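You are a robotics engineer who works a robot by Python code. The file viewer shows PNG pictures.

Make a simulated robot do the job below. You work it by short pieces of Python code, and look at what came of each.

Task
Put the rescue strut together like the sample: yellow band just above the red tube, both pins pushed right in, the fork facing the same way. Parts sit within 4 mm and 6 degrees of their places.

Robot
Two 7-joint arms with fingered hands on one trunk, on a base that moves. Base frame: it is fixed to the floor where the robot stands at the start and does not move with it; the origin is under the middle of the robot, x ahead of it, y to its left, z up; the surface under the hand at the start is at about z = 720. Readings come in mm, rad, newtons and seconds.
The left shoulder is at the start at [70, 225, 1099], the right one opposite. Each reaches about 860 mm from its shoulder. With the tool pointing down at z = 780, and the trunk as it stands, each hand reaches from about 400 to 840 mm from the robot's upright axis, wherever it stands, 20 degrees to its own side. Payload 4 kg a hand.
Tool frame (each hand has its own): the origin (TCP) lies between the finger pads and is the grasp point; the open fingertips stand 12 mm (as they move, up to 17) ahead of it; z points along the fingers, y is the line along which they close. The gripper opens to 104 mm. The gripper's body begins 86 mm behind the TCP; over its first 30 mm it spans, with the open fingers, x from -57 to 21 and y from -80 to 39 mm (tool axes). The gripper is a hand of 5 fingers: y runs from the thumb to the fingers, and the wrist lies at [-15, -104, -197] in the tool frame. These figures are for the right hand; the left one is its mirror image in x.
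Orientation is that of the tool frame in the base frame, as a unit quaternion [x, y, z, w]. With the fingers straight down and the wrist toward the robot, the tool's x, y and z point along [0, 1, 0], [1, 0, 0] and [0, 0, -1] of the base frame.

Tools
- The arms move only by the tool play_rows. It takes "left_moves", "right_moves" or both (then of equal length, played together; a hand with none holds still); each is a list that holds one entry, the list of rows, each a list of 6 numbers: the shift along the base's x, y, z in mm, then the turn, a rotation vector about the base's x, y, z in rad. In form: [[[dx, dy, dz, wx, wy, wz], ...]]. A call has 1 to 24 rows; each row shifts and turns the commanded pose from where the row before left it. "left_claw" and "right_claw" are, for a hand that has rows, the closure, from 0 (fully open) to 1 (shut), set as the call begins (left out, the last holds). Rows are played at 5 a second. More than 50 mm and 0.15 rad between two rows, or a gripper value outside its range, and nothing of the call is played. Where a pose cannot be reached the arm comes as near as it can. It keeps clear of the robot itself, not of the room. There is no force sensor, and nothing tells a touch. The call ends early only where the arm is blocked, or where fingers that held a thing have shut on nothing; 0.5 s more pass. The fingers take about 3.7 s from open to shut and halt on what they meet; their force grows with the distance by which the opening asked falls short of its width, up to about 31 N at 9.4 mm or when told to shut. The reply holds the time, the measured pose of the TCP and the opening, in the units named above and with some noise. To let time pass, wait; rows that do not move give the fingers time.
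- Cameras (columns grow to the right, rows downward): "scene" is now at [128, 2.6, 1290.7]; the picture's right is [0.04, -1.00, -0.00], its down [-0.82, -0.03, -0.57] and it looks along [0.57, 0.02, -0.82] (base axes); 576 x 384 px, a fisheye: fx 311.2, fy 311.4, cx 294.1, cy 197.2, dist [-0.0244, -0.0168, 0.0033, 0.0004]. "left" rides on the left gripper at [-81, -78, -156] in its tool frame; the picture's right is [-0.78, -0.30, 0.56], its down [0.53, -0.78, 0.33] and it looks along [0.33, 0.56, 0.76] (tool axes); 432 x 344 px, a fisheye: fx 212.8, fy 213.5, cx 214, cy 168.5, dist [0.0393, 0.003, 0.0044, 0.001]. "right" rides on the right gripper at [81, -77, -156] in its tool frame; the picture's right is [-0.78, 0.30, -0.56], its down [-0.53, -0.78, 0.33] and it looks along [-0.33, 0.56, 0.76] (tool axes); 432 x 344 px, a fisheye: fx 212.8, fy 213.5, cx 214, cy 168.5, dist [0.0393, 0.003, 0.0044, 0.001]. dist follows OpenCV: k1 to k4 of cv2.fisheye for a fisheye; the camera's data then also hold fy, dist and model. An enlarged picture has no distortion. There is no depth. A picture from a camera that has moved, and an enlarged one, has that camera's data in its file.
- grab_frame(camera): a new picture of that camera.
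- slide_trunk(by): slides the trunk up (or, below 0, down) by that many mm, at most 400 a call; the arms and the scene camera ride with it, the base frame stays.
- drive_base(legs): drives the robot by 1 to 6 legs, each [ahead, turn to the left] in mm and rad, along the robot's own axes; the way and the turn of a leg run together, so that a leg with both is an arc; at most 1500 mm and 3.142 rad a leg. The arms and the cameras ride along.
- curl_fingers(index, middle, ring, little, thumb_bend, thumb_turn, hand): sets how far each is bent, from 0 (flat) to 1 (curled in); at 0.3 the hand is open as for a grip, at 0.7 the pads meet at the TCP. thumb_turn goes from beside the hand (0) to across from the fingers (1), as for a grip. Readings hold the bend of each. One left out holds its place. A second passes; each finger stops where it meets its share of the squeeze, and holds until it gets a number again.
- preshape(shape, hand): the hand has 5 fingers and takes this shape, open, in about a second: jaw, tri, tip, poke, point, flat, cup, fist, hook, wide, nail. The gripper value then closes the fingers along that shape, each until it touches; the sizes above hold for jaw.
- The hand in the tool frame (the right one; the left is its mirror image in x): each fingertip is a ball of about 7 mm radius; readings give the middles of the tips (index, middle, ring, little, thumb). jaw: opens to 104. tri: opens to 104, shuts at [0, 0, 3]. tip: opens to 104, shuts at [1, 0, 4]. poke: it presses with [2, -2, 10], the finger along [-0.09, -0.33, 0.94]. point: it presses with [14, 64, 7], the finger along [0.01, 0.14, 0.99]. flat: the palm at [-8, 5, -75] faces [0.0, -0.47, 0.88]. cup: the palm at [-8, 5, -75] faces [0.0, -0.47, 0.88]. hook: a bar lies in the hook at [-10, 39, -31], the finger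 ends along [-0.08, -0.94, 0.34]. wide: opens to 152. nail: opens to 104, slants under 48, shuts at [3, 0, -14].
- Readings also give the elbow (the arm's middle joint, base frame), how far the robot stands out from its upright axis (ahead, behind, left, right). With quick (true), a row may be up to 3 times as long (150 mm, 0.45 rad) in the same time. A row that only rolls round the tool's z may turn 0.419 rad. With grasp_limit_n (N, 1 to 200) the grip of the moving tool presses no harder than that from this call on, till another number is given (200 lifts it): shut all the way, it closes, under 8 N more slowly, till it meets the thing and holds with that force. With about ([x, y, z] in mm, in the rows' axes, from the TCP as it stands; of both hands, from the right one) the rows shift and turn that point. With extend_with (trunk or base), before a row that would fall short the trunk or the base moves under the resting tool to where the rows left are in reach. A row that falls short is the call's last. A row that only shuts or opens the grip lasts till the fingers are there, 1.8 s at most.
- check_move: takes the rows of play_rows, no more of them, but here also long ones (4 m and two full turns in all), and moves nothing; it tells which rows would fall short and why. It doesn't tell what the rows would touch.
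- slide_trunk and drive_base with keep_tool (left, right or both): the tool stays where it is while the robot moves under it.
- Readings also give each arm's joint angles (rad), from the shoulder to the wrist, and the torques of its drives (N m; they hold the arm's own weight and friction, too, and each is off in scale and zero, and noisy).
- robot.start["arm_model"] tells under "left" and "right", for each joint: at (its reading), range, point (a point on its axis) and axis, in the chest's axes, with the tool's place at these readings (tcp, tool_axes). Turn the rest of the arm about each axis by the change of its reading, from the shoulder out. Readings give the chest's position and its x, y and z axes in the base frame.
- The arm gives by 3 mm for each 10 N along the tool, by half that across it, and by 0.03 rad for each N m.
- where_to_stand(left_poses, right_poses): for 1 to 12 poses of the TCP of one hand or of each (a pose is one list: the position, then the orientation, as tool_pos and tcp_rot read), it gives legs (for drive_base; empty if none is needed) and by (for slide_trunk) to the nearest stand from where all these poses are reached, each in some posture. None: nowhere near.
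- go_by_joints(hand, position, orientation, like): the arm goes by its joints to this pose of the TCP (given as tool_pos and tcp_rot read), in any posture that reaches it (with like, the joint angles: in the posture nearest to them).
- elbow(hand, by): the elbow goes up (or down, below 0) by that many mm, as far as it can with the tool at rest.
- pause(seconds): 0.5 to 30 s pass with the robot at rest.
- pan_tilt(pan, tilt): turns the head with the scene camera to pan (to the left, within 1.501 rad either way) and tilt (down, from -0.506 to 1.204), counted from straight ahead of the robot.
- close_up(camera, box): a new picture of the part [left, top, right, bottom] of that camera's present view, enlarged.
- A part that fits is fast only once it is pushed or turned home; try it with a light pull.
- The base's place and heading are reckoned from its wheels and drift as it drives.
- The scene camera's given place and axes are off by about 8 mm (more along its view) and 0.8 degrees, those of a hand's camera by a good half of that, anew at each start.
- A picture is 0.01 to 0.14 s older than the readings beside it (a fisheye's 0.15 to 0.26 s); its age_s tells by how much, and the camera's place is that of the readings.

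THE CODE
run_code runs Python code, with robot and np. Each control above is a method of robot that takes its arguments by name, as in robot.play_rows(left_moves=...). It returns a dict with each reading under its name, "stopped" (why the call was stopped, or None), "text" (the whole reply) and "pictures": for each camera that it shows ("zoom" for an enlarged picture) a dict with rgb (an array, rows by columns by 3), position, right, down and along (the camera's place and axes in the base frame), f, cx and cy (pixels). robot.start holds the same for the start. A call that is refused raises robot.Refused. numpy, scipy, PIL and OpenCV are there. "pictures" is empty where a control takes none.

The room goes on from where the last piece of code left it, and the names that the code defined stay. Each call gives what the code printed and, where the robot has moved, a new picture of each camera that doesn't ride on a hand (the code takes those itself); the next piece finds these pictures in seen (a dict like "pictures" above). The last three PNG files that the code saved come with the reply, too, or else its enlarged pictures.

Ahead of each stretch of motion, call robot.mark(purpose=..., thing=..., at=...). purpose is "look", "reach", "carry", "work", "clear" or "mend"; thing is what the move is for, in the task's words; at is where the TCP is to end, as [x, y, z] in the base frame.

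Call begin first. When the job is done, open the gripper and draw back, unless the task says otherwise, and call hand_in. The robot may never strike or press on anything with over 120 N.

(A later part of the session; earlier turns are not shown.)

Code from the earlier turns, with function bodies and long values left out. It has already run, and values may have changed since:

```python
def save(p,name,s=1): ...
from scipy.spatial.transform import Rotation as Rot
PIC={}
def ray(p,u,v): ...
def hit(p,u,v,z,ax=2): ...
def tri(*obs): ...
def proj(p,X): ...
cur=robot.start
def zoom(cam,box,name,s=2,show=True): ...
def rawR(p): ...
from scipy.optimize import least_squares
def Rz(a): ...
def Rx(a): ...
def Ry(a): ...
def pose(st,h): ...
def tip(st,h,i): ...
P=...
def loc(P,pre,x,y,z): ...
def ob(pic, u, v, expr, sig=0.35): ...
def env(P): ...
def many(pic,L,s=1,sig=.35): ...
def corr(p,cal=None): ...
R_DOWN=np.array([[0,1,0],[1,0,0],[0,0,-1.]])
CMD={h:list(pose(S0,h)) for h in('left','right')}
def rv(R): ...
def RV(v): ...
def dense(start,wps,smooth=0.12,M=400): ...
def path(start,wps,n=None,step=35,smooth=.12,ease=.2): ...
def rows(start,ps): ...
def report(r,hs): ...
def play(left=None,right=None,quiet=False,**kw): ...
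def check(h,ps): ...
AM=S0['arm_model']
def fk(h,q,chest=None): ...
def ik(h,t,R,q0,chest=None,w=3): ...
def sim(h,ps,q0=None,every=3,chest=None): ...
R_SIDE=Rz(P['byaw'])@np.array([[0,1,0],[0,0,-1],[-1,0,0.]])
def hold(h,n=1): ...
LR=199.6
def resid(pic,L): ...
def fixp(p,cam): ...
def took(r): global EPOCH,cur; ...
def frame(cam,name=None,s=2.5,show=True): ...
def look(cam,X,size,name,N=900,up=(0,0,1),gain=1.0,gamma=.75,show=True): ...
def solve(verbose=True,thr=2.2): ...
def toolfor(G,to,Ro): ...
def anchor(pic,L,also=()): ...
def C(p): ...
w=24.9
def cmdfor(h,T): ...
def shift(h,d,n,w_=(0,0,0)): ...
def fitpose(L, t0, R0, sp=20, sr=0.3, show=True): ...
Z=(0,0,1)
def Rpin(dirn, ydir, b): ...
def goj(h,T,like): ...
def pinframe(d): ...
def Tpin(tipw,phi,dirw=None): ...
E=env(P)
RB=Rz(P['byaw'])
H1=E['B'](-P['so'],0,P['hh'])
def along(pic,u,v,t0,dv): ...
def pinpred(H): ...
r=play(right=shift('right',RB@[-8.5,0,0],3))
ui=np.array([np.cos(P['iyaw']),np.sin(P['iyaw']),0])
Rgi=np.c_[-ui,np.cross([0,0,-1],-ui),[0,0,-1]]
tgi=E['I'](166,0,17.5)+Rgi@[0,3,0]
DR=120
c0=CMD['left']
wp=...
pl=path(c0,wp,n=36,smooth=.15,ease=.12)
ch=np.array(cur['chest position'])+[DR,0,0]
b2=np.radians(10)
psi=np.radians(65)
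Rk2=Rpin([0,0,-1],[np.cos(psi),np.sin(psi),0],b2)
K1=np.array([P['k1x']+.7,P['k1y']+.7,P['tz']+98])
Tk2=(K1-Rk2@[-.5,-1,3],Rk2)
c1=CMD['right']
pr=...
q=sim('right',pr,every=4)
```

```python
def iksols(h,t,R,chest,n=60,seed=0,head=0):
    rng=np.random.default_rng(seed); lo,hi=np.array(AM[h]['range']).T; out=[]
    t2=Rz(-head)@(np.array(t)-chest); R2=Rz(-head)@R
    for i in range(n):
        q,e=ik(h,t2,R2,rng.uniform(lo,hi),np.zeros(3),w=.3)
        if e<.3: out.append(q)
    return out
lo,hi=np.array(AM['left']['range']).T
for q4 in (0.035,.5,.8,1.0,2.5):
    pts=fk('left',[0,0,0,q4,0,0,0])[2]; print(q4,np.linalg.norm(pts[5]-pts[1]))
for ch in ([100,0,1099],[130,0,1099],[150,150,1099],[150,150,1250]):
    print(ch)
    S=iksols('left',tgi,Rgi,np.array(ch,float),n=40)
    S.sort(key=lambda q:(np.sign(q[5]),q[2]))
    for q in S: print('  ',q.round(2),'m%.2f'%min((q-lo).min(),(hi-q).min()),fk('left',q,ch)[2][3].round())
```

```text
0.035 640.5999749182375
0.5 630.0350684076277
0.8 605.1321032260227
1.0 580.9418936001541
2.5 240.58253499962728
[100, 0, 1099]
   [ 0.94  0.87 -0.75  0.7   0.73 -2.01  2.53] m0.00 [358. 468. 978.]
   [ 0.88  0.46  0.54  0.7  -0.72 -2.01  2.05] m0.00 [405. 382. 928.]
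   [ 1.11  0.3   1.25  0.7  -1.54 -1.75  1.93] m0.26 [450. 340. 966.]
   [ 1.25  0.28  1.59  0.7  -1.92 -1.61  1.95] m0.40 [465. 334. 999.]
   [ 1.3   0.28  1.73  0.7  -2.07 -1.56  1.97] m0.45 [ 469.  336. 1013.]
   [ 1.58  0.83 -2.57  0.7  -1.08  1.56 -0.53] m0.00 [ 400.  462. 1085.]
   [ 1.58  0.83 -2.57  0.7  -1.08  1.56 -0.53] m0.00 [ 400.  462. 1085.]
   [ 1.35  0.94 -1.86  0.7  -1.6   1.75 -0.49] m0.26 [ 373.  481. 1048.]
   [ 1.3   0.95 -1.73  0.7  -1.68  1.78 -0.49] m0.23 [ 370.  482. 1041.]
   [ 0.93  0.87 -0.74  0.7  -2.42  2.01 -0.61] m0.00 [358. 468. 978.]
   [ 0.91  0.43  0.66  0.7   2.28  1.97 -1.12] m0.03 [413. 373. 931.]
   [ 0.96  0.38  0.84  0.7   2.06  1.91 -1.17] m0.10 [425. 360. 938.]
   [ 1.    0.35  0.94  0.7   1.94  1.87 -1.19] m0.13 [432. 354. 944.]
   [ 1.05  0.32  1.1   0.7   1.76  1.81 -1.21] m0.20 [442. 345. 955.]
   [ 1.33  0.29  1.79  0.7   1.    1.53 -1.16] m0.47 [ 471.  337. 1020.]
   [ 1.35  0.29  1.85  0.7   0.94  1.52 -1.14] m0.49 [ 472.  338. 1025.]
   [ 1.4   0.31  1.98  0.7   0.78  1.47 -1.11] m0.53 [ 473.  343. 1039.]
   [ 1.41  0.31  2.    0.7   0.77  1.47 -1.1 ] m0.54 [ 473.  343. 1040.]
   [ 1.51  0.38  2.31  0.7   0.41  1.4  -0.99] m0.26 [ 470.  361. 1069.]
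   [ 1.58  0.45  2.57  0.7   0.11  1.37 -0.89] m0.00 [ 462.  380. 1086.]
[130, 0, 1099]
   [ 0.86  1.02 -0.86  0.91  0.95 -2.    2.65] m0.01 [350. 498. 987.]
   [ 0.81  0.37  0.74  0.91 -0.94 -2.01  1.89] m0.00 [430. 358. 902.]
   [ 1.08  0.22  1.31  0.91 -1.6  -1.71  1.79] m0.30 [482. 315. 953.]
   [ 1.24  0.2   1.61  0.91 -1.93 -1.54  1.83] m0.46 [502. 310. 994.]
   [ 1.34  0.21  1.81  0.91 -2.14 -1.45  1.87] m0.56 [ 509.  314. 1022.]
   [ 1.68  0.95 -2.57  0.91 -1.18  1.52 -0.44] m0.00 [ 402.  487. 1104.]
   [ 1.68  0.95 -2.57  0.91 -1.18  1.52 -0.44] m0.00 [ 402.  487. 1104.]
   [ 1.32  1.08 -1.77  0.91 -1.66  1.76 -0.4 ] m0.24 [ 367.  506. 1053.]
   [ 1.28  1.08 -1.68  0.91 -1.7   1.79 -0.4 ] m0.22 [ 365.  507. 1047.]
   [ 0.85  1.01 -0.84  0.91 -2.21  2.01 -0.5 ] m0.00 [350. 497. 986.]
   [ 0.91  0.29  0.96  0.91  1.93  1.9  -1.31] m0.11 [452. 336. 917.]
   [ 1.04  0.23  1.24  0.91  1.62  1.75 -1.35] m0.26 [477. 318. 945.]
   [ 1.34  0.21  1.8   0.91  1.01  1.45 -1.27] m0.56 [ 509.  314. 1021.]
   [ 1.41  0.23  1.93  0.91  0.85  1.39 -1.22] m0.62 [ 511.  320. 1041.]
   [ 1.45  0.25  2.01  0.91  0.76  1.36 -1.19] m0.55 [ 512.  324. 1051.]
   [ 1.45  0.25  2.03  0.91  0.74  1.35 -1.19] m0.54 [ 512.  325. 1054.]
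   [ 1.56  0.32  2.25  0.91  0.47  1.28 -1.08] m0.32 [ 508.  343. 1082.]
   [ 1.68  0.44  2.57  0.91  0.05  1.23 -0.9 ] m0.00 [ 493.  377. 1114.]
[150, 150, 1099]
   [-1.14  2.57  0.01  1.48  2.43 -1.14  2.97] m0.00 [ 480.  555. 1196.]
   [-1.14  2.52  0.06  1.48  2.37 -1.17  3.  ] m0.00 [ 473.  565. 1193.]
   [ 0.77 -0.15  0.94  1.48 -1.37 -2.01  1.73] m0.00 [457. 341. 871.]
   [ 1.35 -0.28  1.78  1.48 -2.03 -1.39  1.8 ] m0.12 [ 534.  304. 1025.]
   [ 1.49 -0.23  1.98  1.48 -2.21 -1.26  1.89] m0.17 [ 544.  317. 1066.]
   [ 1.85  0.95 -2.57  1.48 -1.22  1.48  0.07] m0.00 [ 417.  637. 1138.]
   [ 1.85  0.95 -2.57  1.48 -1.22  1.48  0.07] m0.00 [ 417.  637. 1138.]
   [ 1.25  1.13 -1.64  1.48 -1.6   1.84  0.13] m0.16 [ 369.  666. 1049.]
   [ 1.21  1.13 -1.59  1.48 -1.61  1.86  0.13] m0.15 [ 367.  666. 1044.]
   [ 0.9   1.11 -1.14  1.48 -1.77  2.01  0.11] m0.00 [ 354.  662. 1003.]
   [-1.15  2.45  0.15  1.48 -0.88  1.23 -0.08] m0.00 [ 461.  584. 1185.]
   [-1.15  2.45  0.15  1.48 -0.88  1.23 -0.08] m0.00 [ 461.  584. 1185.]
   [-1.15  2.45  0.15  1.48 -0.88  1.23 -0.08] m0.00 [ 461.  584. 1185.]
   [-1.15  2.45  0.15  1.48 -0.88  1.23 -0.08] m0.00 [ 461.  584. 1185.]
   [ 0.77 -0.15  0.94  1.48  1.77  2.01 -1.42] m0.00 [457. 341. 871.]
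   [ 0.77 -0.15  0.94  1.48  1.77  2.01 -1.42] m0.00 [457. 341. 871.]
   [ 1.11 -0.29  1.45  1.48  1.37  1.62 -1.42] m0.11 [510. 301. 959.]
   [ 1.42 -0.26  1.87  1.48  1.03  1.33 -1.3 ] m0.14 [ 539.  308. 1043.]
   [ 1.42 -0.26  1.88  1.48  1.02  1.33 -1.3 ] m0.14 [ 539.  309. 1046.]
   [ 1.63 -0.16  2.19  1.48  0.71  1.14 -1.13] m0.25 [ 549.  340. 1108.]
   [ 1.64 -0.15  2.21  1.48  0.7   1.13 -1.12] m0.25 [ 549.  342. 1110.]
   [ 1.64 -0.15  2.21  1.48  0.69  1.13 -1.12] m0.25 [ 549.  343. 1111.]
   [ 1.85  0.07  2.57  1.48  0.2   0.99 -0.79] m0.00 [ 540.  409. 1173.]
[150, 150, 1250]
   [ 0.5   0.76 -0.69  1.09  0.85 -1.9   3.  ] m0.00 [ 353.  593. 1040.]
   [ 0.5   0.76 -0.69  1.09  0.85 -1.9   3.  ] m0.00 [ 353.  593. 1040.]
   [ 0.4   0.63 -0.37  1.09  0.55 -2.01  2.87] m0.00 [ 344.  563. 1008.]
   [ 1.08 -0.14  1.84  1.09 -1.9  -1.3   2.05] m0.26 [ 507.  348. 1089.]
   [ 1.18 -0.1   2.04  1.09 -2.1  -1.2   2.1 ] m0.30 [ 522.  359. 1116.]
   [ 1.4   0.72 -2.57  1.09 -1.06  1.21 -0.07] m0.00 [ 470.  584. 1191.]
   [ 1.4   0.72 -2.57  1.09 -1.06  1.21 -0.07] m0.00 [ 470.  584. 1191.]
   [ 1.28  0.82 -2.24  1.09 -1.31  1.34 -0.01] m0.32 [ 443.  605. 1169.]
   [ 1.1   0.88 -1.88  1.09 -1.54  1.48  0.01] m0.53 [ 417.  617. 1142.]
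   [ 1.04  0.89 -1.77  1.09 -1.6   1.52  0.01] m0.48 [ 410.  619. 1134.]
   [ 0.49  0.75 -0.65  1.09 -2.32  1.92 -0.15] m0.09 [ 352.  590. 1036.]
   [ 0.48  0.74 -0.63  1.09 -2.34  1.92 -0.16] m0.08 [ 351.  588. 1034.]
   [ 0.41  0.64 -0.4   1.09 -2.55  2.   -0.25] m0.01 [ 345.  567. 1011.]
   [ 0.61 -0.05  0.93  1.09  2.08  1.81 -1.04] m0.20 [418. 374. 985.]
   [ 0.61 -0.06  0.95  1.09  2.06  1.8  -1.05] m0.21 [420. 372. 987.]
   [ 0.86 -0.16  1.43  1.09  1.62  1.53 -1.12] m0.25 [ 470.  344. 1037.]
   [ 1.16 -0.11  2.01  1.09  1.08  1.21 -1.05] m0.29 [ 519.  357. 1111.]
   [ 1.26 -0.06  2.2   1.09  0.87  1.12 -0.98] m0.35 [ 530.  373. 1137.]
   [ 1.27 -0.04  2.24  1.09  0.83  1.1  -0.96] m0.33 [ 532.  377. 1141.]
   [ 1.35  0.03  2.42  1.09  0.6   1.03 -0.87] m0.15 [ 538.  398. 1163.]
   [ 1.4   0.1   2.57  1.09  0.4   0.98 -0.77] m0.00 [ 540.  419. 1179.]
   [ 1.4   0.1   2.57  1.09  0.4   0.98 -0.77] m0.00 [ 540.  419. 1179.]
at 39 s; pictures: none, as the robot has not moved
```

```python
ch0=np.array([1,0,1099.])
Tl0=(CMD['left'][0]+[-25,75,45],CMD['left'][1])
qa,e=ik('left',*Tl0,np.array(cur['left_joint angles']))
Tl1=(tgi+[-DR,0,90],Rgi)
Tl2=(E['B'](-25,40,212+166+30),R_SIDE)
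qc,e=ik('left',*Tl2,qa); qc,e=ik('left',*Tl2,qc); print('qc',qc,e)
def jsim(q0,q1,tube=False):
    for s in np.linspace(0,1,9):
        t,R,pts,_=fk('left',q0+(q1-q0)*s,ch0)
        print('tcp',t.round(),'z',R[:,2].round(1),'wr',pts[5].round(),'elb',pts[3].round(),'cam',(t+R@[-86,-85,-167]).round(),('end',(t+R@[166,0,0]).round()) if tube else '')
QF=[]
for seed in ([1.4,1.08,-1.7,0.91,-1.66,1.8,-0.4],[1.4,0.21,1.8,0.91,1.01,1.45,-1.27]):
    qb,e=ik('left',*Tl1,np.array(seed),ch0); qb,e=ik('left',*Tl1,qb,ch0); print('qb',qb,e); QF.append(qb)
    jsim(qa,qb); print(); jsim(qb,qc,True)
```

```text
qc [ 0.86   0.208 -0.355  1.66   1.133 -0.877  1.205] 0.00011266865172632372
qb [ 1.497  1.136 -1.722  1.    -1.725  1.97  -0.409] 1.020536122403654e-05
tcp [637.  12. 893.] z [-0. -1. -0.] wr [538. 212. 876.] elb [245. 304. 830.] cam [555. 181. 978.] 
tcp [714.  65. 867.] z [ 0.4 -0.8 -0.4] wr [557. 222. 895.] elb [270. 336. 860.] cam [554. 145. 970.] 
tcp [762. 126. 904.] z [ 0.7 -0.5 -0.5] wr [572. 243. 911.] elb [288. 367. 893.] cam [559. 139. 934.] 
tcp [767. 151. 959.] z [ 0.9 -0.3 -0.3] wr [584. 277. 927.] elb [297. 396. 930.] cam [575. 178. 888.] 
tcp [734. 153. 968.] z [ 0.9 -0.4 -0. ] wr [591. 323. 944.] elb [299. 425. 967.] cam [596. 259. 858.] 
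tcp [685. 182. 913.] z [ 0.8 -0.6 -0.1] wr [592. 379. 963.] elb [ 292.  451. 1002.] cam [611. 367. 859.] 
tcp [625. 285. 832.] z [ 0.6 -0.7 -0.4] wr [582. 443. 985.] elb [ 277.  475. 1035.] cam [608. 483. 888.] 
tcp [542. 451. 791.] z [ 0.4 -0.4 -0.8] wr [ 560.  511. 1006.] elb [ 255.  497. 1063.] cam [581. 591. 938.] 
tcp [427. 619. 827.] z [-0. -0. -1.] wr [ 525.  579. 1025.] elb [ 227.  516. 1084.] cam [530. 682. 994.] 

tcp [427. 619. 827.] z [-0. -0. -1.] wr [ 525.  579. 1025.] elb [ 227.  516. 1084.] cam [530. 682. 994.] ('end', array([388., 457., 827.]))
tcp [562. 455. 808.] z [ 0.4 -0.3 -0.8] wr [ 566.  497. 1028.] elb [ 258.  496. 1070.] cam [585. 583. 968.] ('end', array([523., 299., 850.]))
tcp [652. 279. 867.] z [ 0.7 -0.6 -0.5] wr [ 590.  415. 1034.] elb [ 285.  472. 1052.] cam [613. 467. 943.] ('end', array([624., 155., 973.]))
tcp [697. 152. 972.] z [ 0.8 -0.6 -0.2] wr [ 599.  340. 1043.] elb [ 307.  446. 1030.] cam [614. 337. 937.] ('end', array([ 694.,  104., 1131.]))
tcp [ 721.   91. 1073.] z [ 0.9 -0.5 -0.1] wr [ 595.  276. 1056.] elb [ 323.  417. 1006.] cam [590. 212. 969.] ('end', array([ 759.,  145., 1225.]))
tcp [ 735.   72. 1129.] z [ 0.9 -0.5 -0.2] wr [ 583.  226. 1072.] elb [334. 386. 979.] cam [ 556.  127. 1042.] ('end', array([ 819.,  197., 1199.]))
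tcp [ 735.   54. 1137.] z [ 0.7 -0.7 -0.3] wr [ 567.  194. 1089.] elb [338. 354. 953.] cam [ 534.   99. 1127.] ('end', array([ 836.,  177., 1090.]))
tcp [ 702.   18. 1126.] z [ 0.4 -0.9 -0.2] wr [ 548.  179. 1104.] elb [336. 321. 927.] cam [ 534.  118. 1191.] ('end', array([771.,  81., 989.]))
tcp [ 631.  -20. 1128.] z [-0. -1. -0.] wr [ 530.  179. 1113.] elb [329. 286. 902.] cam [ 549.  149. 1214.] ('end', array([631., -20., 962.]))
qb [ 1.497  0.179  1.722  1.     0.919  1.535 -1.36 ] 1.0195964649274791e-05
tcp [637.  12. 893.] z [-0. -1. -0.] wr [538. 212. 876.] elb [245. 304. 830.] cam [555. 181. 978.] 
tcp [ 746.  165. 1014.] z [ 0.5 -0.9  0.1] wr [572. 291. 951.] elb [278. 306. 854.] cam [ 568.  261. 1054.] 
tcp [ 775.  353. 1122.] z [ 0.8 -0.5  0.2] wr [ 579.  370. 1015.] elb [306. 307. 882.] cam [ 569.  337. 1116.] 
tcp [ 729.  540. 1180.] z [0.9 0.  0.3] wr [ 567.  444. 1059.] elb [330. 309. 911.] cam [ 564.  417. 1162.] 
tcp [ 636.  691. 1169.] z [0.8 0.6 0.2] wr [ 545.  508. 1080.] elb [349. 310. 942.] cam [ 552.  504. 1187.] 
tcp [ 536.  778. 1096.] z [ 0.5  0.9 -0.1] wr [ 523.  555. 1081.] elb [365. 310. 974.] cam [ 534.  590. 1181.] 
tcp [460. 788. 988.] z [ 0.2  0.8 -0.5] wr [ 509.  584. 1066.] elb [ 377.  309. 1006.] cam [ 518.  661. 1140.] 
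tcp [425. 727. 887.] z [ 0.1  0.5 -0.9] wr [ 509.  592. 1044.] elb [ 385.  307. 1039.] cam [ 514.  695. 1071.] 
tcp [427. 619. 827.] z [-0. -0. -1.] wr [ 525.  579. 1025.] elb [ 391.  303. 1072.] cam [530. 682. 994.] 

tcp [427. 619. 827.] z [-0. -0. -1.] wr [ 525.  579. 1025.] elb [ 391.  303. 1072.] cam [530. 682. 994.] ('end', array([388., 457., 827.]))
tcp [416. 737. 917.] z [ 0.1  0.6 -0.8] wr [ 504.  593. 1063.] elb [ 388.  305. 1052.] cam [ 499.  693. 1100.] ('end', array([396., 606., 817.]))
tcp [ 435.  794. 1059.] z [ 0.2  0.9 -0.3] wr [ 496.  584. 1108.] elb [ 385.  305. 1032.] cam [ 483.  647. 1194.] ('end', array([435., 745., 900.]))
tcp [ 490.  769. 1211.] z [0.4 0.9 0.3] wr [ 500.  554. 1150.] elb [ 380.  303. 1012.] cam [ 477.  568. 1254.] ('end', array([ 521.,  804., 1051.]))
tcp [ 566.  663. 1328.] z [0.6 0.4 0.6] wr [ 513.  503. 1182.] elb [374. 301. 991.] cam [ 474.  485. 1280.] ('end', array([ 641.,  739., 1201.]))
tcp [ 640.  498. 1379.] z [ 0.7 -0.1  0.7] wr [ 530.  433. 1195.] elb [366. 298. 969.] cam [ 478.  410. 1286.] ('end', array([ 754.,  559., 1275.]))
tcp [ 686.  307. 1354.] z [ 0.6 -0.6  0.5] wr [ 543.  352. 1188.] elb [356. 294. 947.] cam [ 495.  337. 1283.] ('end', array([ 806.,  324., 1240.]))
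tcp [ 686.  124. 1262.] z [ 0.3 -0.9  0.2] wr [ 545.  265. 1160.] elb [344. 290. 924.] cam [ 524.  252. 1264.] ('end', array([ 762.,  112., 1115.]))
tcp [ 631.  -20. 1128.] z [-0. -1. -0.] wr [ 530.  179. 1113.] elb [329. 286. 902.] cam [ 549.  149. 1214.] ('end', array([631., -20., 962.]))
at 39 s; pictures: none, as the robot has not moved
```

```python
HP=np.array([[0,0,0],[0,65,5],[0,-60,5],[50,60,-10],[58,20,-80],[-20,30,-80],[15,-104,-197],[-86,-85,-167]],float); HR=np.array([10,10,10,10,10,10,48,26.])
TP=np.array([[166,0,0],[110,0,0],[55,0,0],[-53,0,0]],float)
OBST={'sample':([724,345],55,1095),'red':([655,-61],36,932),'fork':([355,335],48,797),'sign':([630,345],60,770)}
def clear(t,R,tube=False):
    X=t+(R@(np.r_[HP,TP] if tube else HP).T).T; rr=np.r_[HR,[30]*4] if tube else HR
    o={'table':(X[:,2]-rr-720).min()}
    for k,(c,rad,top) in OBST.items():
        dh=np.maximum(np.linalg.norm(X[:,:2]-c,axis=1)-rad,0); dz=np.maximum(X[:,2]-top,0); o[k]=(np.hypot(dh,dz)-rr).min()
    return o
def clearpath(ps,tube=False):
    os_=[clear(t,R,tube) for t,R in ps]; return {k:int(min(o[k] for o in os_)) for k in os_[0]}
def jpath(q0,q1,n=25): return [fk('left',q0+(q1-q0)*s,ch0)[:2] for s in np.linspace(0,1,n)]
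def plen(ps): return int(sum(np.linalg.norm(b[0]-a[0]) for a,b in zip(ps,ps[1:]))),round(sum(np.linalg.norm(rv(b[1]@a[1].T)) for a,b in zip(ps,ps[1:])),2)
def flip(q): q=q.copy();q[4]-=np.pi;q[5]*=-1;q[6]+=np.pi;return q
def slerp(Ra,Rb,s): return RV(s*rv(Rb@Ra.T))@Ra
Rmid=Rz(-1.9)@R_DOWN
for pos,s in [((560,60,900),.3),((520,80,900),.4),((500,100,900),.55),((480,130,900),.7),((450,180,900),1)]:
    Tm=(np.array(pos,float),slerp(R_SIDE,Rmid,s)); q=qa
    for T in path(Tl0,[Tm],n=5): q,e=ik('left',*T,q,ch0)
    qm=flip(q); ps=jpath(qa,qm); print(pos,s,qm.round(2),plen(ps),plen([Tl0,Tm]),clearpath(ps))
print('return')
for pos,s in [((540,60,1060),.3),((520,80,1040),.4),((500,100,1000),.55),((500,60,1040),.55),((480,130,980),.7),((480,60,1020),.7),((450,180,930),1)]:
    Tm=(np.array(pos,float),slerp(R_SIDE,Rmid,s)); q=np.array([.9,.5,-.8,1.6,1.5,-.6,1.])
    for T in [Tl2]+path(Tl2,[Tm],n=5): q,e=ik('left',*T,q,ch0)
    qm=flip(q); ps=jpath(qm,qc); print(pos,s,qm.round(2),plen(ps),plen([Tm,Tl2]),clearpath(ps,True))
```

```text
(560, 60, 900) 0.3 [ 0.59  0.42 -0.36  1.41 -1.26  1.14  2.99] (515, np.float64(2.4)) (91, np.float64(0.67)) {'table': 99, 'sample': 56, 'red': 29, 'fork': 142, 'sign': 97}
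(520, 80, 900) 0.4 [ 0.58  0.49 -0.36  1.51 -1.24  1.27  2.88] (566, np.float64(2.63)) (135, np.float64(0.9)) {'table': 102, 'sample': 48, 'red': 29, 'fork': 141, 'sign': 98}
(500, 100, 900) 0.55 [ 0.68  0.53 -0.41  1.51 -1.26  1.45  2.69] (628, np.float64(2.98)) (163, np.float64(1.24)) {'table': 105, 'sample': 46, 'red': 29, 'fork': 142, 'sign': 99}
(480, 130, 900) 0.7 [ 0.75  0.59 -0.45  1.56 -1.3   1.62  2.51] (690, np.float64(3.31)) (196, np.float64(1.58)) {'table': 105, 'sample': 45, 'red': 29, 'fork': 142, 'sign': 99}
(450, 180, 900) 1 [ 0.85  0.69 -0.54  1.8  -1.43  1.82  2.18] (805, np.float64(3.91)) (251, np.float64(2.27)) {'table': 105, 'sample': 59, 'red': 29, 'fork': 132, 'sign': 99}
return
(540, 60, 1060) 0.3 [ 0.84  0.57 -0.44  1.65 -1.22  1.07  3.4 ] (502, np.float64(2.33)) (138, np.float64(0.68)) {'table': 166, 'sample': 100, 'red': 1, 'fork': 272, 'sign': 212}
(520, 80, 1040) 0.4 [ 0.85  0.58 -0.42  1.61 -1.17  1.24  3.19] (538, np.float64(2.53)) (173, np.float64(0.91)) {'table': 163, 'sample': 89, 'red': 1, 'fork': 276, 'sign': 193}
(500, 100, 1000) 0.55 [ 0.87  0.58 -0.45  1.57 -1.17  1.46  2.89] (585, np.float64(2.8)) (218, np.float64(1.25)) {'table': 153, 'sample': 79, 'red': 1, 'fork': 237, 'sign': 178}
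(500, 60, 1040) 0.55 [ 0.98  0.52 -0.5   1.58 -1.2   1.41  3.01] (580, np.float64(2.79)) (176, np.float64(1.25)) {'table': 193, 'sample': 97, 'red': 1, 'fork': 290, 'sign': 234}
(480, 130, 980) 0.7 [ 0.92  0.61 -0.47  1.58 -1.2   1.64  2.66] (639, np.float64(3.1)) (259, np.float64(1.6)) {'table': 167, 'sample': 84, 'red': 1, 'fork': 202, 'sign': 179}
(480, 60, 1020) 0.7 [ 1.05  0.5  -0.57  1.6  -1.24  1.56  2.81] (627, np.float64(3.05)) (201, np.float64(1.6)) {'table': 207, 'sample': 120, 'red': 1, 'fork': 272, 'sign': 258}
(450, 180, 930) 1 [ 0.93  0.7  -0.56  1.79 -1.37  1.84  2.22] (739, np.float64(3.65)) (334, np.float64(2.28)) {'table': 180, 'sample': 135, 'red': 1, 'fork': 134, 'sign': 192}
at 39 s; pictures: none, as the robot has not moved
```

```python
def bestq(h,t,R,ch,q0):
    lo,hi=np.array(AM[h]['range']).T
    def f(q):
        a,b,_,_=fk(h,q,ch); return np.r_[a-t,300*rv(b@R.T),5*np.maximum(0,lo+.3-q),5*np.maximum(0,q-hi+.3),.05*(q-q0)]
    s=least_squares(f,q0,max_nfev=60); q=s.x; return q,np.linalg.norm(s.fun[:6]),min((q-lo).min(),(hi-q).min())
for a in (-30,-15,15,30):
    R=Rgi@Ry(np.radians(a))
    print('a',a,'wrist',(tgi+R@[15,-104,-197]).round())
    for ch in ([0,0,1000],[120,0,1099],[120,0,1200],[120,0,950]):
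        q,e,m=bestq('left',tgi,R,np.array(ch,float),np.array([1.4,1.08,-1.9,0.91,1.5,-1.8,-3.2])); print('  ',ch,q.round(2),'e%.1f m%.2f'%(e,m))
```

```text
a -30 wrist [622. 486. 901.]
   [0, 0, 1000] [ 1.62  0.69 -2.28  0.66  1.51 -1.7  -3.28] e0.1 m-0.28
   [120, 0, 1099] [ 1.58  1.02 -2.28  1.25  1.36 -1.58 -2.9 ] e0.0 m0.10
   [120, 0, 1200] [ 1.29  0.84 -2.28  0.96  1.45 -1.38 -2.92] e0.0 m0.08
   [120, 0, 950] [ 2.02  1.15 -2.36  1.44  1.34 -1.89 -3.01] e0.0 m-0.01
a -15 wrist [633. 530. 924.]
   [0, 0, 1000] [ 1.48  0.56 -2.05  0.17  1.5  -1.79 -3.73] e3.3 m-0.73
   [120, 0, 1099] [ 1.59  1.03 -2.27  1.11  1.56 -1.58 -3.22] e0.1 m-0.22
   [120, 0, 1200] [ 1.24  0.88 -2.11  0.8   1.57 -1.43 -3.28] e0.1 m-0.28
   [120, 0, 950] [ 2.02  1.13 -2.34  1.27  1.51 -1.89 -3.28] e0.1 m-0.27
a 15 wrist [657. 629. 932.]
   [0, 0, 1000] [ 1.49  0.66 -1.86  0.13  1.58 -1.96 -4.06] e61.3 m-1.06
   [120, 0, 1099] [ 1.28  0.82 -1.84  0.28  1.68 -1.86 -4.04] e1.0 m-1.03
   [120, 0, 1200] [ 1.06  0.71 -1.68  0.13  1.63 -1.68 -4.06] e26.1 m-1.06
   [120, 0, 950] [ 1.79  0.99 -2.24  0.66  1.81 -2.04 -3.91] e0.3 m-0.91
a 30 wrist [669. 677. 916.]
   [0, 0, 1000] [ 1.48  0.7  -1.84  0.13  1.67 -2.06 -4.19] e94.7 m-1.18
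   [120, 0, 1099] [ 1.28  0.77 -2.43  0.13  2.32 -1.93 -4.29] e34.7 m-1.29
   [120, 0, 1200] [ 1.07  0.74 -1.9   0.13  1.94 -1.77 -4.23] e61.4 m-1.22
   [120, 0, 950] [ 1.55  0.81 -2.04  0.14  1.74 -2.21 -4.35] e15.6 m-1.34
at 39 s; pictures: none, as the robot has not moved
```

```python
from scipy.optimize import minimize
def cost(qm,qs,tube):
    ps=jpath(qs,qm,9); 
    L=sum(np.linalg.norm(b[0]-a[0])+150*np.linalg.norm(rv(b[1]@a[1].T)) for a,b in zip(ps,ps[1:]+[Tl1]))
    ps2=ps[1:]+path(ps[-1],[Tl1],n=5)[:-1]
    pen=0
    for t,R in ps2:
        o=clear(t,R,tube); pen+=max(0,80-o['sample'])+max(0,70-o['table'])+max(0,60-o['fork'])+max(0,35-o['red'])
    return L+4*pen
bnds=[(.3,1.7),(0,1.2),(-1.8,0),(1.0,2.1),(-2.5,-.8),(.6,1.85),(-1,2.75)]
QM=[]
for qs,tube in((qa,False),(qc,True)):
    s=minimize(cost,[.75,.59,-.45,1.56,-1.3,1.4,2.6],args=(qs,tube),bounds=bnds,method='SLSQP',options=dict(maxiter=30,eps=1e-3))
    qm=s.x;QM.append(qm); ps=jpath(qs,qm); print(s.fun,qm.round(2),plen(ps),plen([ps[-1],Tl1]),'direct',plen([ps[0],Tl1]),clearpath(ps,tube),clearpath(path(ps[-1],[Tl1],n=12),tube))
    jsim(qs,qm,tube); sim('left',path(ps[-1],[Tl1],n=12),qm,chest=ch0)
```

```text
1510.51058926416 [ 1.21  0.99 -1.43  1.53 -0.85  0.64  1.71] (371, np.float64(2.49)) (458, np.float64(2.09)) direct (645, np.float64(3.0)) {'table': 76, 'sample': 84, 'red': 29, 'fork': 115, 'sign': 48} {'table': 77, 'sample': 79, 'red': 168, 'fork': 65, 'sign': 29}
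tcp [637.  12. 893.] z [-0. -1. -0.] wr [538. 212. 876.] elb [245. 304. 830.] cam [555. 181. 978.] 
tcp [674.  31. 880.] z [ 0.1 -1.  -0.3] wr [546. 213. 901.] elb [263. 331. 851.] cam [559. 159. 993.] 
tcp [705.  60. 892.] z [ 0.3 -0.9 -0.4] wr [550. 218. 922.] elb [276. 357. 876.] cam [ 554.  147. 1002.] 
tcp [721.  82. 920.] z [ 0.5 -0.8 -0.5] wr [552. 228. 937.] elb [284. 382. 902.] cam [ 542.  144. 1003.] 
tcp [717.  92. 946.] z [ 0.5 -0.7 -0.5] wr [552. 243. 949.] elb [288. 407. 929.] cam [525. 149. 995.] 
tcp [696.  94. 954.] z [ 0.6 -0.7 -0.5] wr [549. 263. 959.] elb [288. 430. 956.] cam [505. 167. 979.] 
tcp [666. 103. 933.] z [ 0.5 -0.6 -0.6] wr [545. 288. 966.] elb [282. 452. 983.] cam [486. 199. 959.] 
tcp [633. 132. 888.] z [ 0.4 -0.5 -0.7] wr [538. 317. 971.] elb [ 271.  472. 1009.] cam [467. 243. 940.] 
tcp [600. 194. 833.] z [ 0.3 -0.3 -0.9] wr [527. 350. 975.] elb [ 256.  491. 1032.] cam [448. 295. 928.] 
0 [ 1.2   1.   -1.4   1.49 -0.81  0.75  1.62] e0.0 elb [ 253.  493. 1032.] wr [532. 367. 978.]
3 [ 1.27  0.99 -1.39  1.13 -0.79  1.48  1.09] e0.0 elb [ 260.  491. 1044.] wr [567. 470. 999.]
6 [ 1.39  0.94 -1.51  0.83 -1.09  1.99  0.47] e0.0 elb [ 279.  479. 1062.] wr [ 582.  533. 1018.]
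9 [ 1.59  1.03 -1.9   0.9  -1.43  1.98 -0.21] e0.0 elb [ 256.  499. 1096.] wr [ 551.  567. 1026.]
11 [ 1.63  1.12 -1.96  1.   -1.61  1.91 -0.4 ] e0.0 elb [ 231.  514. 1102.] wr [ 525.  579. 1025.]
1587.7649298785946 [ 0.95  0.93 -1.    1.73 -0.8   0.6   1.26] (347, np.float64(2.72)) (546, np.float64(1.92)) direct (734, np.float64(2.99)) {'table': 151, 'sample': 84, 'red': 1, 'fork': 127, 'sign': 178} {'table': 77, 'sample': 79, 'red': 114, 'fork': 46, 'sign': 91}
tcp [ 631.  -20. 1128.] z [-0. -1. -0.] wr [ 530.  179. 1113.] elb [329. 286. 902.] cam [ 549.  149. 1214.] ('end', array([631., -20., 962.]))
tcp [ 669.   12. 1122.] z [ 0.2 -1.  -0.1] wr [ 529.  186. 1105.] elb [326. 314. 908.] cam [ 535.  145. 1204.] ('end', array([701.,  36., 961.]))
tcp [ 689.   43. 1126.] z [ 0.4 -0.9 -0.2] wr [ 528.  194. 1095.] elb [321. 341. 916.] cam [ 518.  139. 1187.] ('end', array([752.,  97., 982.]))
tcp [ 692.   63. 1131.] z [ 0.5 -0.8 -0.2] wr [ 526.  205. 1083.] elb [313. 367. 925.] cam [ 500.  134. 1159.] ('end', array([ 782.,  149., 1021.]))
tcp [ 682.   72. 1129.] z [ 0.6 -0.8 -0.2] wr [ 524.  219. 1070.] elb [304. 392. 935.] cam [ 485.  132. 1120.] ('end', array([ 791.,  180., 1065.]))
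tcp [ 662.   71. 1111.] z [ 0.7 -0.7 -0.2] wr [ 521.  235. 1055.] elb [293. 416. 946.] cam [ 472.  141. 1073.] ('end', array([ 782.,  186., 1101.]))
tcp [ 638.   70. 1071.] z [ 0.7 -0.7 -0.3] wr [ 516.  254. 1040.] elb [280. 439. 958.] cam [ 462.  164. 1022.] ('end', array([ 762.,  172., 1115.]))
tcp [ 613.   78. 1011.] z [ 0.7 -0.6 -0.4] wr [ 510.  276. 1024.] elb [265. 460. 971.] cam [452. 202. 973.] ('end', array([ 736.,  149., 1098.]))
tcp [587. 107. 937.] z [ 0.6 -0.5 -0.6] wr [ 501.  301. 1009.] elb [248. 479. 985.] cam [442. 253. 933.] ('end', array([ 708.,  132., 1048.]))
0 [ 0.95  0.95 -0.98  1.69 -0.77  0.71  1.21] e0.0 elb [244. 484. 989.] wr [ 507.  320. 1012.]
3 [ 1.08  1.02 -1.01  1.35 -0.78  1.5   0.91] e0.0 elb [ 240.  498. 1021.] wr [ 545.  441. 1039.]
6 [ 1.38  1.02 -1.4   1.02 -1.01  2.01  0.39] e0.1 elb [ 257.  497. 1067.] wr [ 566.  519. 1054.]
9 [ 1.66  1.06 -1.97  0.96 -1.37  1.97 -0.24] e0.0 elb [ 249.  504. 1107.] wr [ 546.  564. 1039.]
11 [ 1.68  1.11 -2.04  1.   -1.57  1.88 -0.4 ] e0.0 elb [ 233.  513. 1107.] wr [ 525.  579. 1025.]
at 39 s; pictures: none, as the robot has not moved
```

```python
robot.mark(purpose='clear',thing='lower pin',at=[float(x) for x in CMD['right'][0]+[-45,0,12]])
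r=play(left=shift('left',[-2,0,4],1)*3,right=shift('right',[1,0,1],1)*3,left_claw=0.2,right_claw=0.58); print(r['left_fingertips'],r['right_fingertips'])
```

```text
t 40.5 stopped None chest [1.0, -0.7, 1099.2] base [0.5, 1.0, 0.002]
left [657.1 -63.6 853.1] err [-2.419  0.313  0.816] [ 0.001 -0.002  0.005] open 81.8 
  q [0.571, 0.063, -0.419, 1.14, 1.745, -0.6, 0.108] elbow [265.5, 235.9, 830.8] 
  tq [15.84, -2.52, 2.79, 7.18, 0.63, 0.19, -0.25]
right [605.9 -57.  764.1] err [-0.005  0.988 -1.172] [0.    0.    0.001] open 41.7 
  q [0.654, 0.541, -1.091, 1.799, 0.178, -0.759, -0.939] elbow [255.5, -379.7, 870.5] 
  tq [13.85, 0.95, 6.16, 5.63, -0.5, 0.81, 0.19]
[[-4.9, 47.4, 4.7], [11.7, 47.1, 4.0], [26.7, 47.7, 0.7], [42.9, 47.5, -14.2], [0.0, -50.0, 3.4]] [[9.4, 29.2, 4.2], [-9.6, 28.4, 4.1], [-25.1, -6.8, -59.8], [-36.6, -8.5, -65.4], [-0.1, -31.3, 3.2]]
at 40 s; pictures: scene
```

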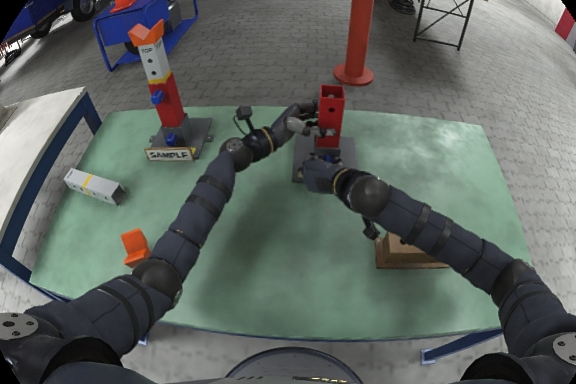

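```python
c1=CMD['right'];c0=CMD['left']
pr=path(c1,[(c1[0]+[-45,0,10],c1[1]),(np.array([500,-120,870.]),slerp(c1[1],Rk2,.4)),(Tk2[0]+[0,0,60],Rk2)],n=18,smooth=.2)
Tl0=(np.array([640,15,895.]),c0[1])
pl=path(c0,[(c0[0]+[-2,45,20],c0[1]),Tl0],n=9,smooth=.3)
robot.mark(purpose='reach',thing='upper pin',at=[float(x) for x in Tk2[0]])
r=play(left=pl,right=pr,right_claw=0.5)
look('scene',E['B'](-10,0,115),260,'s13_a',N=1100)
look('right',E['B'](0,0,150),220,'r13_a',N=1000)
look('left',E['B'](-10,0,130),260,'l13_a',N=1000)
```

```text
t 44.6 stopped None chest [0.9, -0.7, 1099.8] base [0.5, 1.0, 0.002]
left [638.3  14.4 897.3] err [-1.7 -0.6  2.3] [ 0.001 -0.002  0.005] open 81.6 
  q [0.527, 0.283, -0.41, 1.393, 1.737, -0.634, 0.333] elbow [244.1, 308.8, 834.8] 
  tq [15.25, 0.48, 4.06, 6.92, 0.56, 0.43, -0.17]
right [ 396.4 -287.3  880.6] err [ 0.067 -1.052 -0.349] [ 0.    -0.     0.003] open 51.2 
  q [0.386, 1.292, -0.312, 2.026, 1.866, -1.307, -0.565] elbow [122.6, -542.2, 1017.7] 
  tq [9.33, 9.04, 6.68, 2.13, 0.45, 0.51, 0.18]
at 45 s; pictures: scene, s13_a.png, r13_a.png, l13_a.png
```

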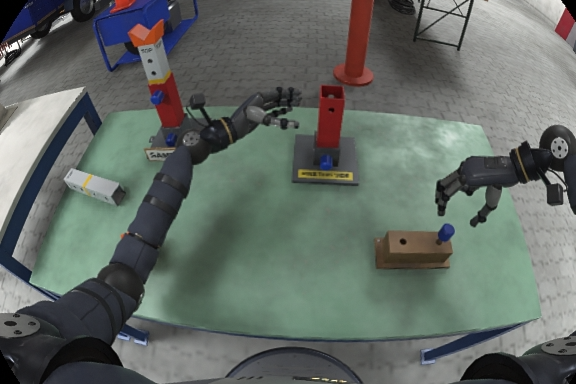

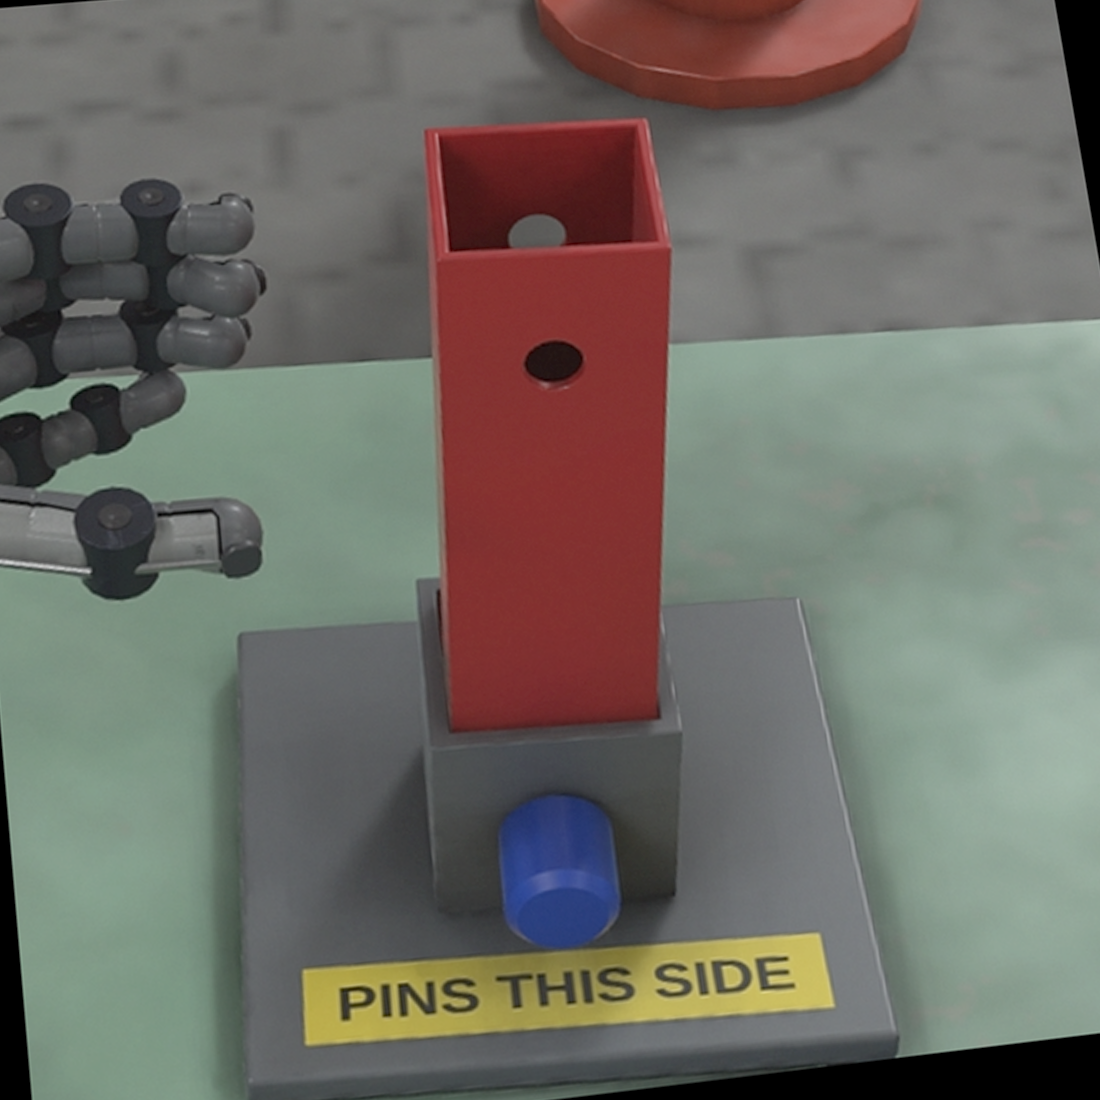

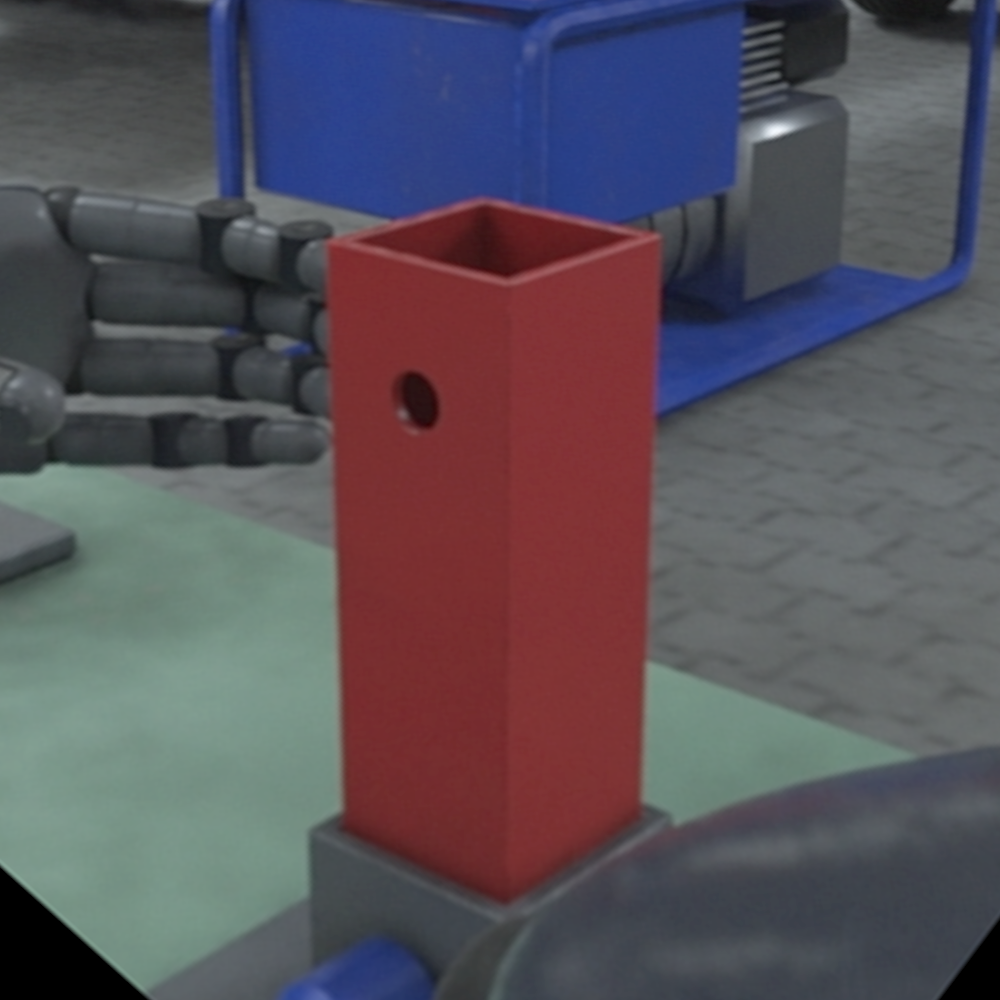

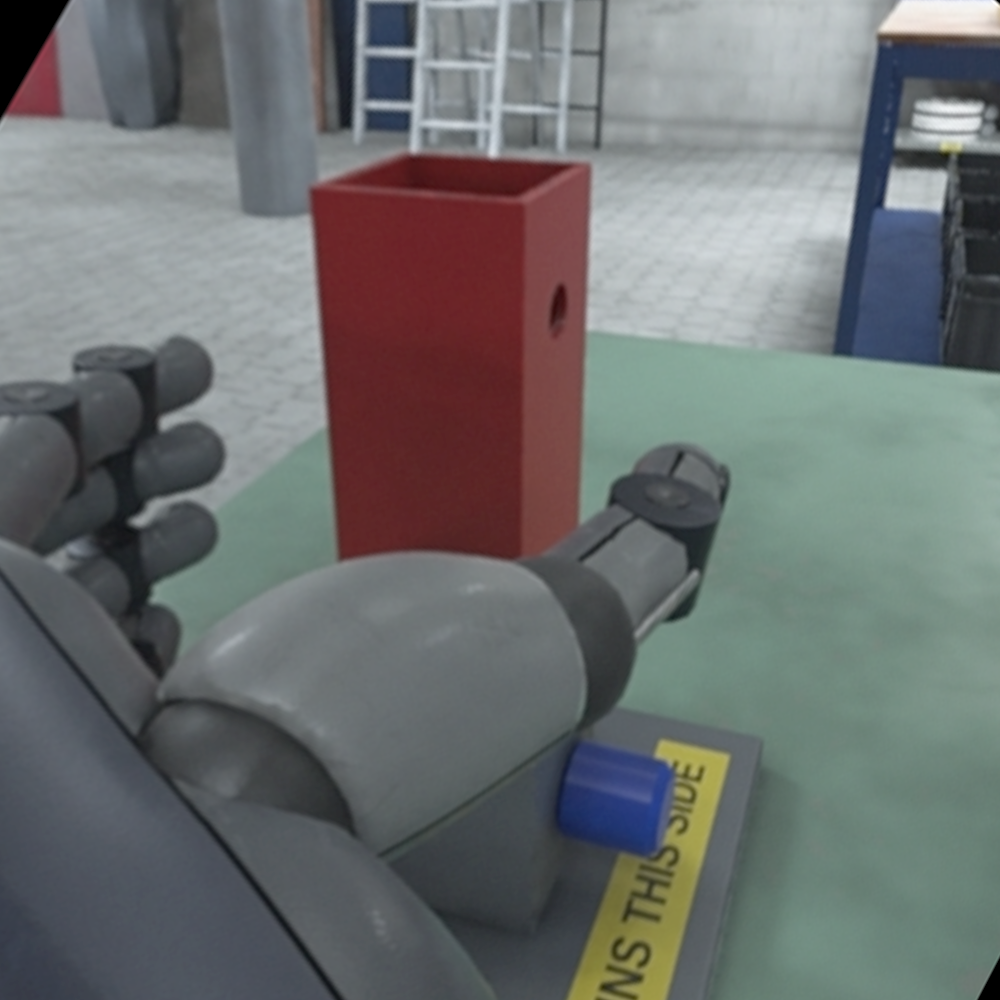

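```python
resid('s13_a',[(303,969,'B(lx1,ly,ph)'),(820,933,'B(lx1,-ly,ph)'),(834,1007,'B(lx0,-ly,ph)'),(305,1045,'B(lx0,ly,ph)')])
tr,Rr=fitpose([('s13_a',424,129,(w,w,LR)),('s13_a',647,118,(w,-w,LR)),('s13_a',672,248,(-w,-w,LR)),('s13_a',437,260,(-w,w,LR)),('s13_a',553.5,365.5,(-w,0,LR-29.8)),('s13_a',450,725,(-w,w,0),Z),('s13_a',658,712,(-w,-w,0),Z),
('r13_a',327,241,(-w,w,LR)),('r13_a',662,235,(w,-w,LR)),('r13_a',510,286,(-w,-w,LR)),('r13_a',416,402,(-w,0,LR-29.8)),('r13_a',344,820,(-w,w,0),Z),('r13_a',641,810,(w,-w,0),Z),
('l13_a',311,189,(w,w,LR)),('l13_a',525,201,(-w,w,LR)),('l13_a',591,163,(-w,-w,LR)),('l13_a',558,311,(-w,0,LR-29.8))],E['B'](0,0,P['ph']),RB)
print(tr-E['B'](0,0,P['ph']),rv(Rr@RB.T),'top',tr+Rr@[0,0,LR])
qa=np.array(cur['left_joint angles'])
Tl1=(tgi+[-DR,0,90],Rgi)
qb,e=ik('left',*Tl1,np.array([1.68,1.1,-2.1,1,-1.55,1.85,-.4]),ch0);qb,e=ik('left',*Tl1,qb,ch0);print(qb,e)
def cost2(qm,qs,qe,tube):
    ps=jpath(qs,qm,9)+jpath(qm,qe,9)[1:]
    L=sum(np.linalg.norm(b[0]-a[0])+150*np.linalg.norm(rv(b[1]@a[1].T)) for a,b in zip(ps,ps[1:]))
    pen=0
    for t,R in ps[1:-1]:
        o=clear(t,R,tube); pen+=max(0,90-o['sample'])+max(0,85-o['table'])+max(0,70-o['fork'])+max(0,35-o['red'])+max(0,70-o['sign'])
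    return L+4*pen
s=minimize(cost2,QM[0],args=(qa,qb,False),bounds=bnds,method='SLSQP',options=dict(maxiter=30,eps=1e-3)); qm=s.x
ps=jpath(qa,qm)+jpath(qm,qb); print(qm,plen(ps),clearpath(ps)); jsim(qa,qm);jsim(qm,qb)
```

```text
s13_a B(lx1,ly,ph) [ 0.301 -0.085  0.256]
s13_a B(lx1,-ly,ph) [0.196 0.181 0.127]
s13_a B(lx0,-ly,ph) [0.325 0.569 0.142]
s13_a B(lx0,ly,ph) [0.345 0.162 0.282]
res mm [0.78 1.01 0.75 0.6  0.79 0.09 0.65 1.9  1.61 1.95 1.81 0.22 0.59 0.68 1.06 0.98 1.09] sd [0.451 0.279 0.103 0.002 0.002 0.004]
[-1.81   0.943 -1.048] [ 0.004  0.009 -0.006] top [654.494 -61.071 930.814]
[ 1.704  1.105 -2.09   1.    -1.544  1.869 -0.402] 6.488227292715885e-07
[ 1.7    1.184 -1.689  1.689 -1.415  1.85   0.363] (1066, np.float64(5.21)) {'table': 90, 'sample': 86, 'red': 32, 'fork': 58, 'sign': 100}
tcp [639.  15. 898.] z [-0. -1. -0.] wr [539. 215. 881.] elb [247. 310. 833.] cam [556. 184. 982.] 
tcp [701.  48. 928.] z [ 0.3 -0.9 -0.3] wr [553. 215. 933.] elb [277. 342. 868.] cam [ 544.  149. 1017.] 
tcp [ 727.   77. 1007.] z [ 0.6 -0.7 -0.3] wr [558. 221. 977.] elb [297. 374. 909.] cam [ 528.  129. 1024.] 
tcp [ 699.   74. 1084.] z [ 0.8 -0.6 -0.1] wr [ 558.  234. 1014.] elb [306. 404. 952.] cam [ 517.  135. 1009.] 
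tcp [ 635.   54. 1106.] z [ 0.7 -0.7 -0. ] wr [ 554.  254. 1044.] elb [306. 433. 995.] cam [516. 172. 986.] 
tcp [ 570.   59. 1058.] z [ 0.6 -0.8 -0.1] wr [ 546.  281. 1069.] elb [ 295.  460. 1035.] cam [524. 240. 972.] 
tcp [527. 123. 973.] z [ 0.4 -0.8 -0.4] wr [ 534.  314. 1090.] elb [ 274.  484. 1069.] cam [531. 329. 983.] 
tcp [499. 252. 906.] z [ 0.4 -0.5 -0.8] wr [ 517.  352. 1105.] elb [ 246.  505. 1097.] cam [ 526.  420. 1022.] 
tcp [465. 411. 894.] z [ 0.3 -0.1 -0.9] wr [ 494.  392. 1115.] elb [ 213.  523. 1115.] cam [ 502.  493. 1080.] 
tcp [465. 411. 894.] z [ 0.3 -0.1 -0.9] wr [ 494.  392. 1115.] elb [ 213.  523. 1115.] cam [ 502.  493. 1080.] 
tcp [468. 434. 880.] z [ 0.3 -0.1 -1. ] wr [ 506.  413. 1100.] elb [ 216.  522. 1115.] cam [ 514.  514. 1065.] 
tcp [469. 458. 868.] z [ 0.3 -0.  -1. ] wr [ 516.  435. 1086.] elb [ 219.  521. 1114.] cam [ 523.  536. 1051.] 
tcp [468. 484. 856.] z [ 0.2 -0.  -1. ] wr [ 523.  458. 1072.] elb [ 221.  519. 1113.] cam [ 530.  560. 1038.] 
tcp [464. 510. 846.] z [ 0.2 -0.  -1. ] wr [ 528.  482. 1059.] elb [ 224.  518. 1113.] cam [ 535.  584. 1026.] 
tcp [458. 537. 838.] z [ 0.1 -0.  -1. ] wr [ 530.  506. 1048.] elb [ 227.  516. 1112.] cam [ 537.  608. 1015.] 
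tcp [450. 564. 832.] z [ 0.1 -0.  -1. ] wr [ 531.  531. 1038.] elb [ 229.  515. 1112.] cam [ 537.  633. 1006.] 
tcp [439. 591. 828.] z [ 0. -0. -1.] wr [ 529.  555. 1030.] elb [ 232.  514. 1111.] cam [534. 657. 999.] 
tcp [427. 619. 827.] z [-0. -0. -1.] wr [ 525.  579. 1025.] elb [ 235.  512. 1111.] cam [530. 682. 994.]
at 45 s; pictures: none, as the robot has not moved
```

```python
def cost(qm,qs,tube):
    ps=jpath(qs,qm,9); 
    L=sum(np.linalg.norm(b[0]-a[0])+150*np.linalg.norm(rv(b[1]@a[1].T)) for a,b in zip(ps,ps[1:]+[Tl1]))
    pen=0
    for t,R in ps[1:]+path(ps[-1],[Tl1],n=6)[:-1]:
        o=clear(t,R,tube); pen+=max(0,90-o['sample'])+max(0,85-o['table'])+max(0,65-o['fork'])+max(0,35-o['red'])+max(0,70-o['sign'])
    return L+4*pen
s=minimize(cost,QM[0],args=(qa,False),bounds=bnds,method='SLSQP',options=dict(maxiter=40,eps=1e-3)); qm=s.x
ps=jpath(qa,qm); print(qm,plen(ps),plen([ps[-1],Tl1]),clearpath(ps),clearpath(path(ps[-1],[Tl1],n=12))); jsim(qa,qm)
sim('left',path(ps[-1],[Tl1],n=16),qm,chest=ch0); print(plen(jpath(qm,qb)),clearpath(jpath(qm,qb)))
```

```text
[ 1.533  1.196 -1.756  1.728 -0.8    0.6    1.813] (404, np.float64(2.43)) (399, np.float64(2.14)) {'table': 110, 'sample': 94, 'red': 32, 'fork': 141, 'sign': 75} {'table': 92, 'sample': 92, 'red': 224, 'fork': 66, 'sign': 69}
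tcp [639.  15. 898.] z [-0. -1. -0.] wr [539. 215. 881.] elb [247. 310. 833.] cam [556. 184. 982.] 
tcp [672.  28. 902.] z [ 0.1 -1.  -0.3] wr [548. 213. 923.] elb [272. 343. 864.] cam [ 556.  157. 1014.] 
tcp [698.  52. 926.] z [ 0.3 -0.9 -0.4] wr [550. 217. 955.] elb [288. 375. 900.] cam [ 546.  142. 1032.] 
tcp [707.  72. 960.] z [ 0.4 -0.8 -0.5] wr [548. 228. 979.] elb [296. 405. 938.] cam [ 529.  141. 1038.] 
tcp [696.  85. 986.] z [ 0.5 -0.7 -0.5] wr [542. 248. 996.] elb [295. 434. 975.] cam [ 507.  153. 1032.] 
tcp [670.  99. 989.] z [ 0.5 -0.7 -0.5] wr [ 534.  275. 1009.] elb [ 285.  461. 1012.] cam [ 483.  181. 1018.] 
tcp [636. 124. 965.] z [ 0.5 -0.6 -0.7] wr [ 521.  309. 1017.] elb [ 267.  486. 1044.] cam [ 459.  223. 1002.] 
tcp [598. 172. 921.] z [ 0.4 -0.4 -0.8] wr [ 503.  347. 1022.] elb [ 241.  507. 1071.] cam [432. 275. 987.] 
tcp [556. 243. 869.] z [ 0.3 -0.2 -0.9] wr [ 480.  387. 1023.] elb [ 210.  525. 1090.] cam [402. 329. 976.] 
0 [ 1.52  1.2  -1.74  1.7  -0.76  0.67  1.74] e0.0 elb [ 208.  526. 1089.] wr [ 483.  397. 1024.]
3 [ 1.49  1.18 -1.68  1.42 -0.66  1.18  1.3 ] e0.0 elb [ 215.  522. 1086.] wr [ 516.  468. 1029.]
6 [ 1.52  1.08 -1.71  1.1  -0.77  1.68  0.86] e0.0 elb [ 243.  507. 1087.] wr [ 548.  524. 1034.]
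9 [ 1.55  1.01 -1.8   0.89 -1.04  1.97  0.35] e0.0 elb [ 263.  494. 1091.] wr [ 562.  554. 1036.]
12 [ 1.61  1.04 -1.92  0.9  -1.39  1.98 -0.15] e0.0 elb [ 254.  501. 1099.] wr [ 549.  570. 1031.]
15 [ 1.65  1.12 -1.98  1.   -1.6   1.9  -0.4 ] e0.0 elb [ 232.  514. 1103.] wr [ 525.  579. 1025.]
(436, np.float64(2.43)) {'table': 23, 'sample': 93, 'red': 210, 'fork': 90, 'sign': 28}
at 45 s; pictures: none, as the robot has not moved
```

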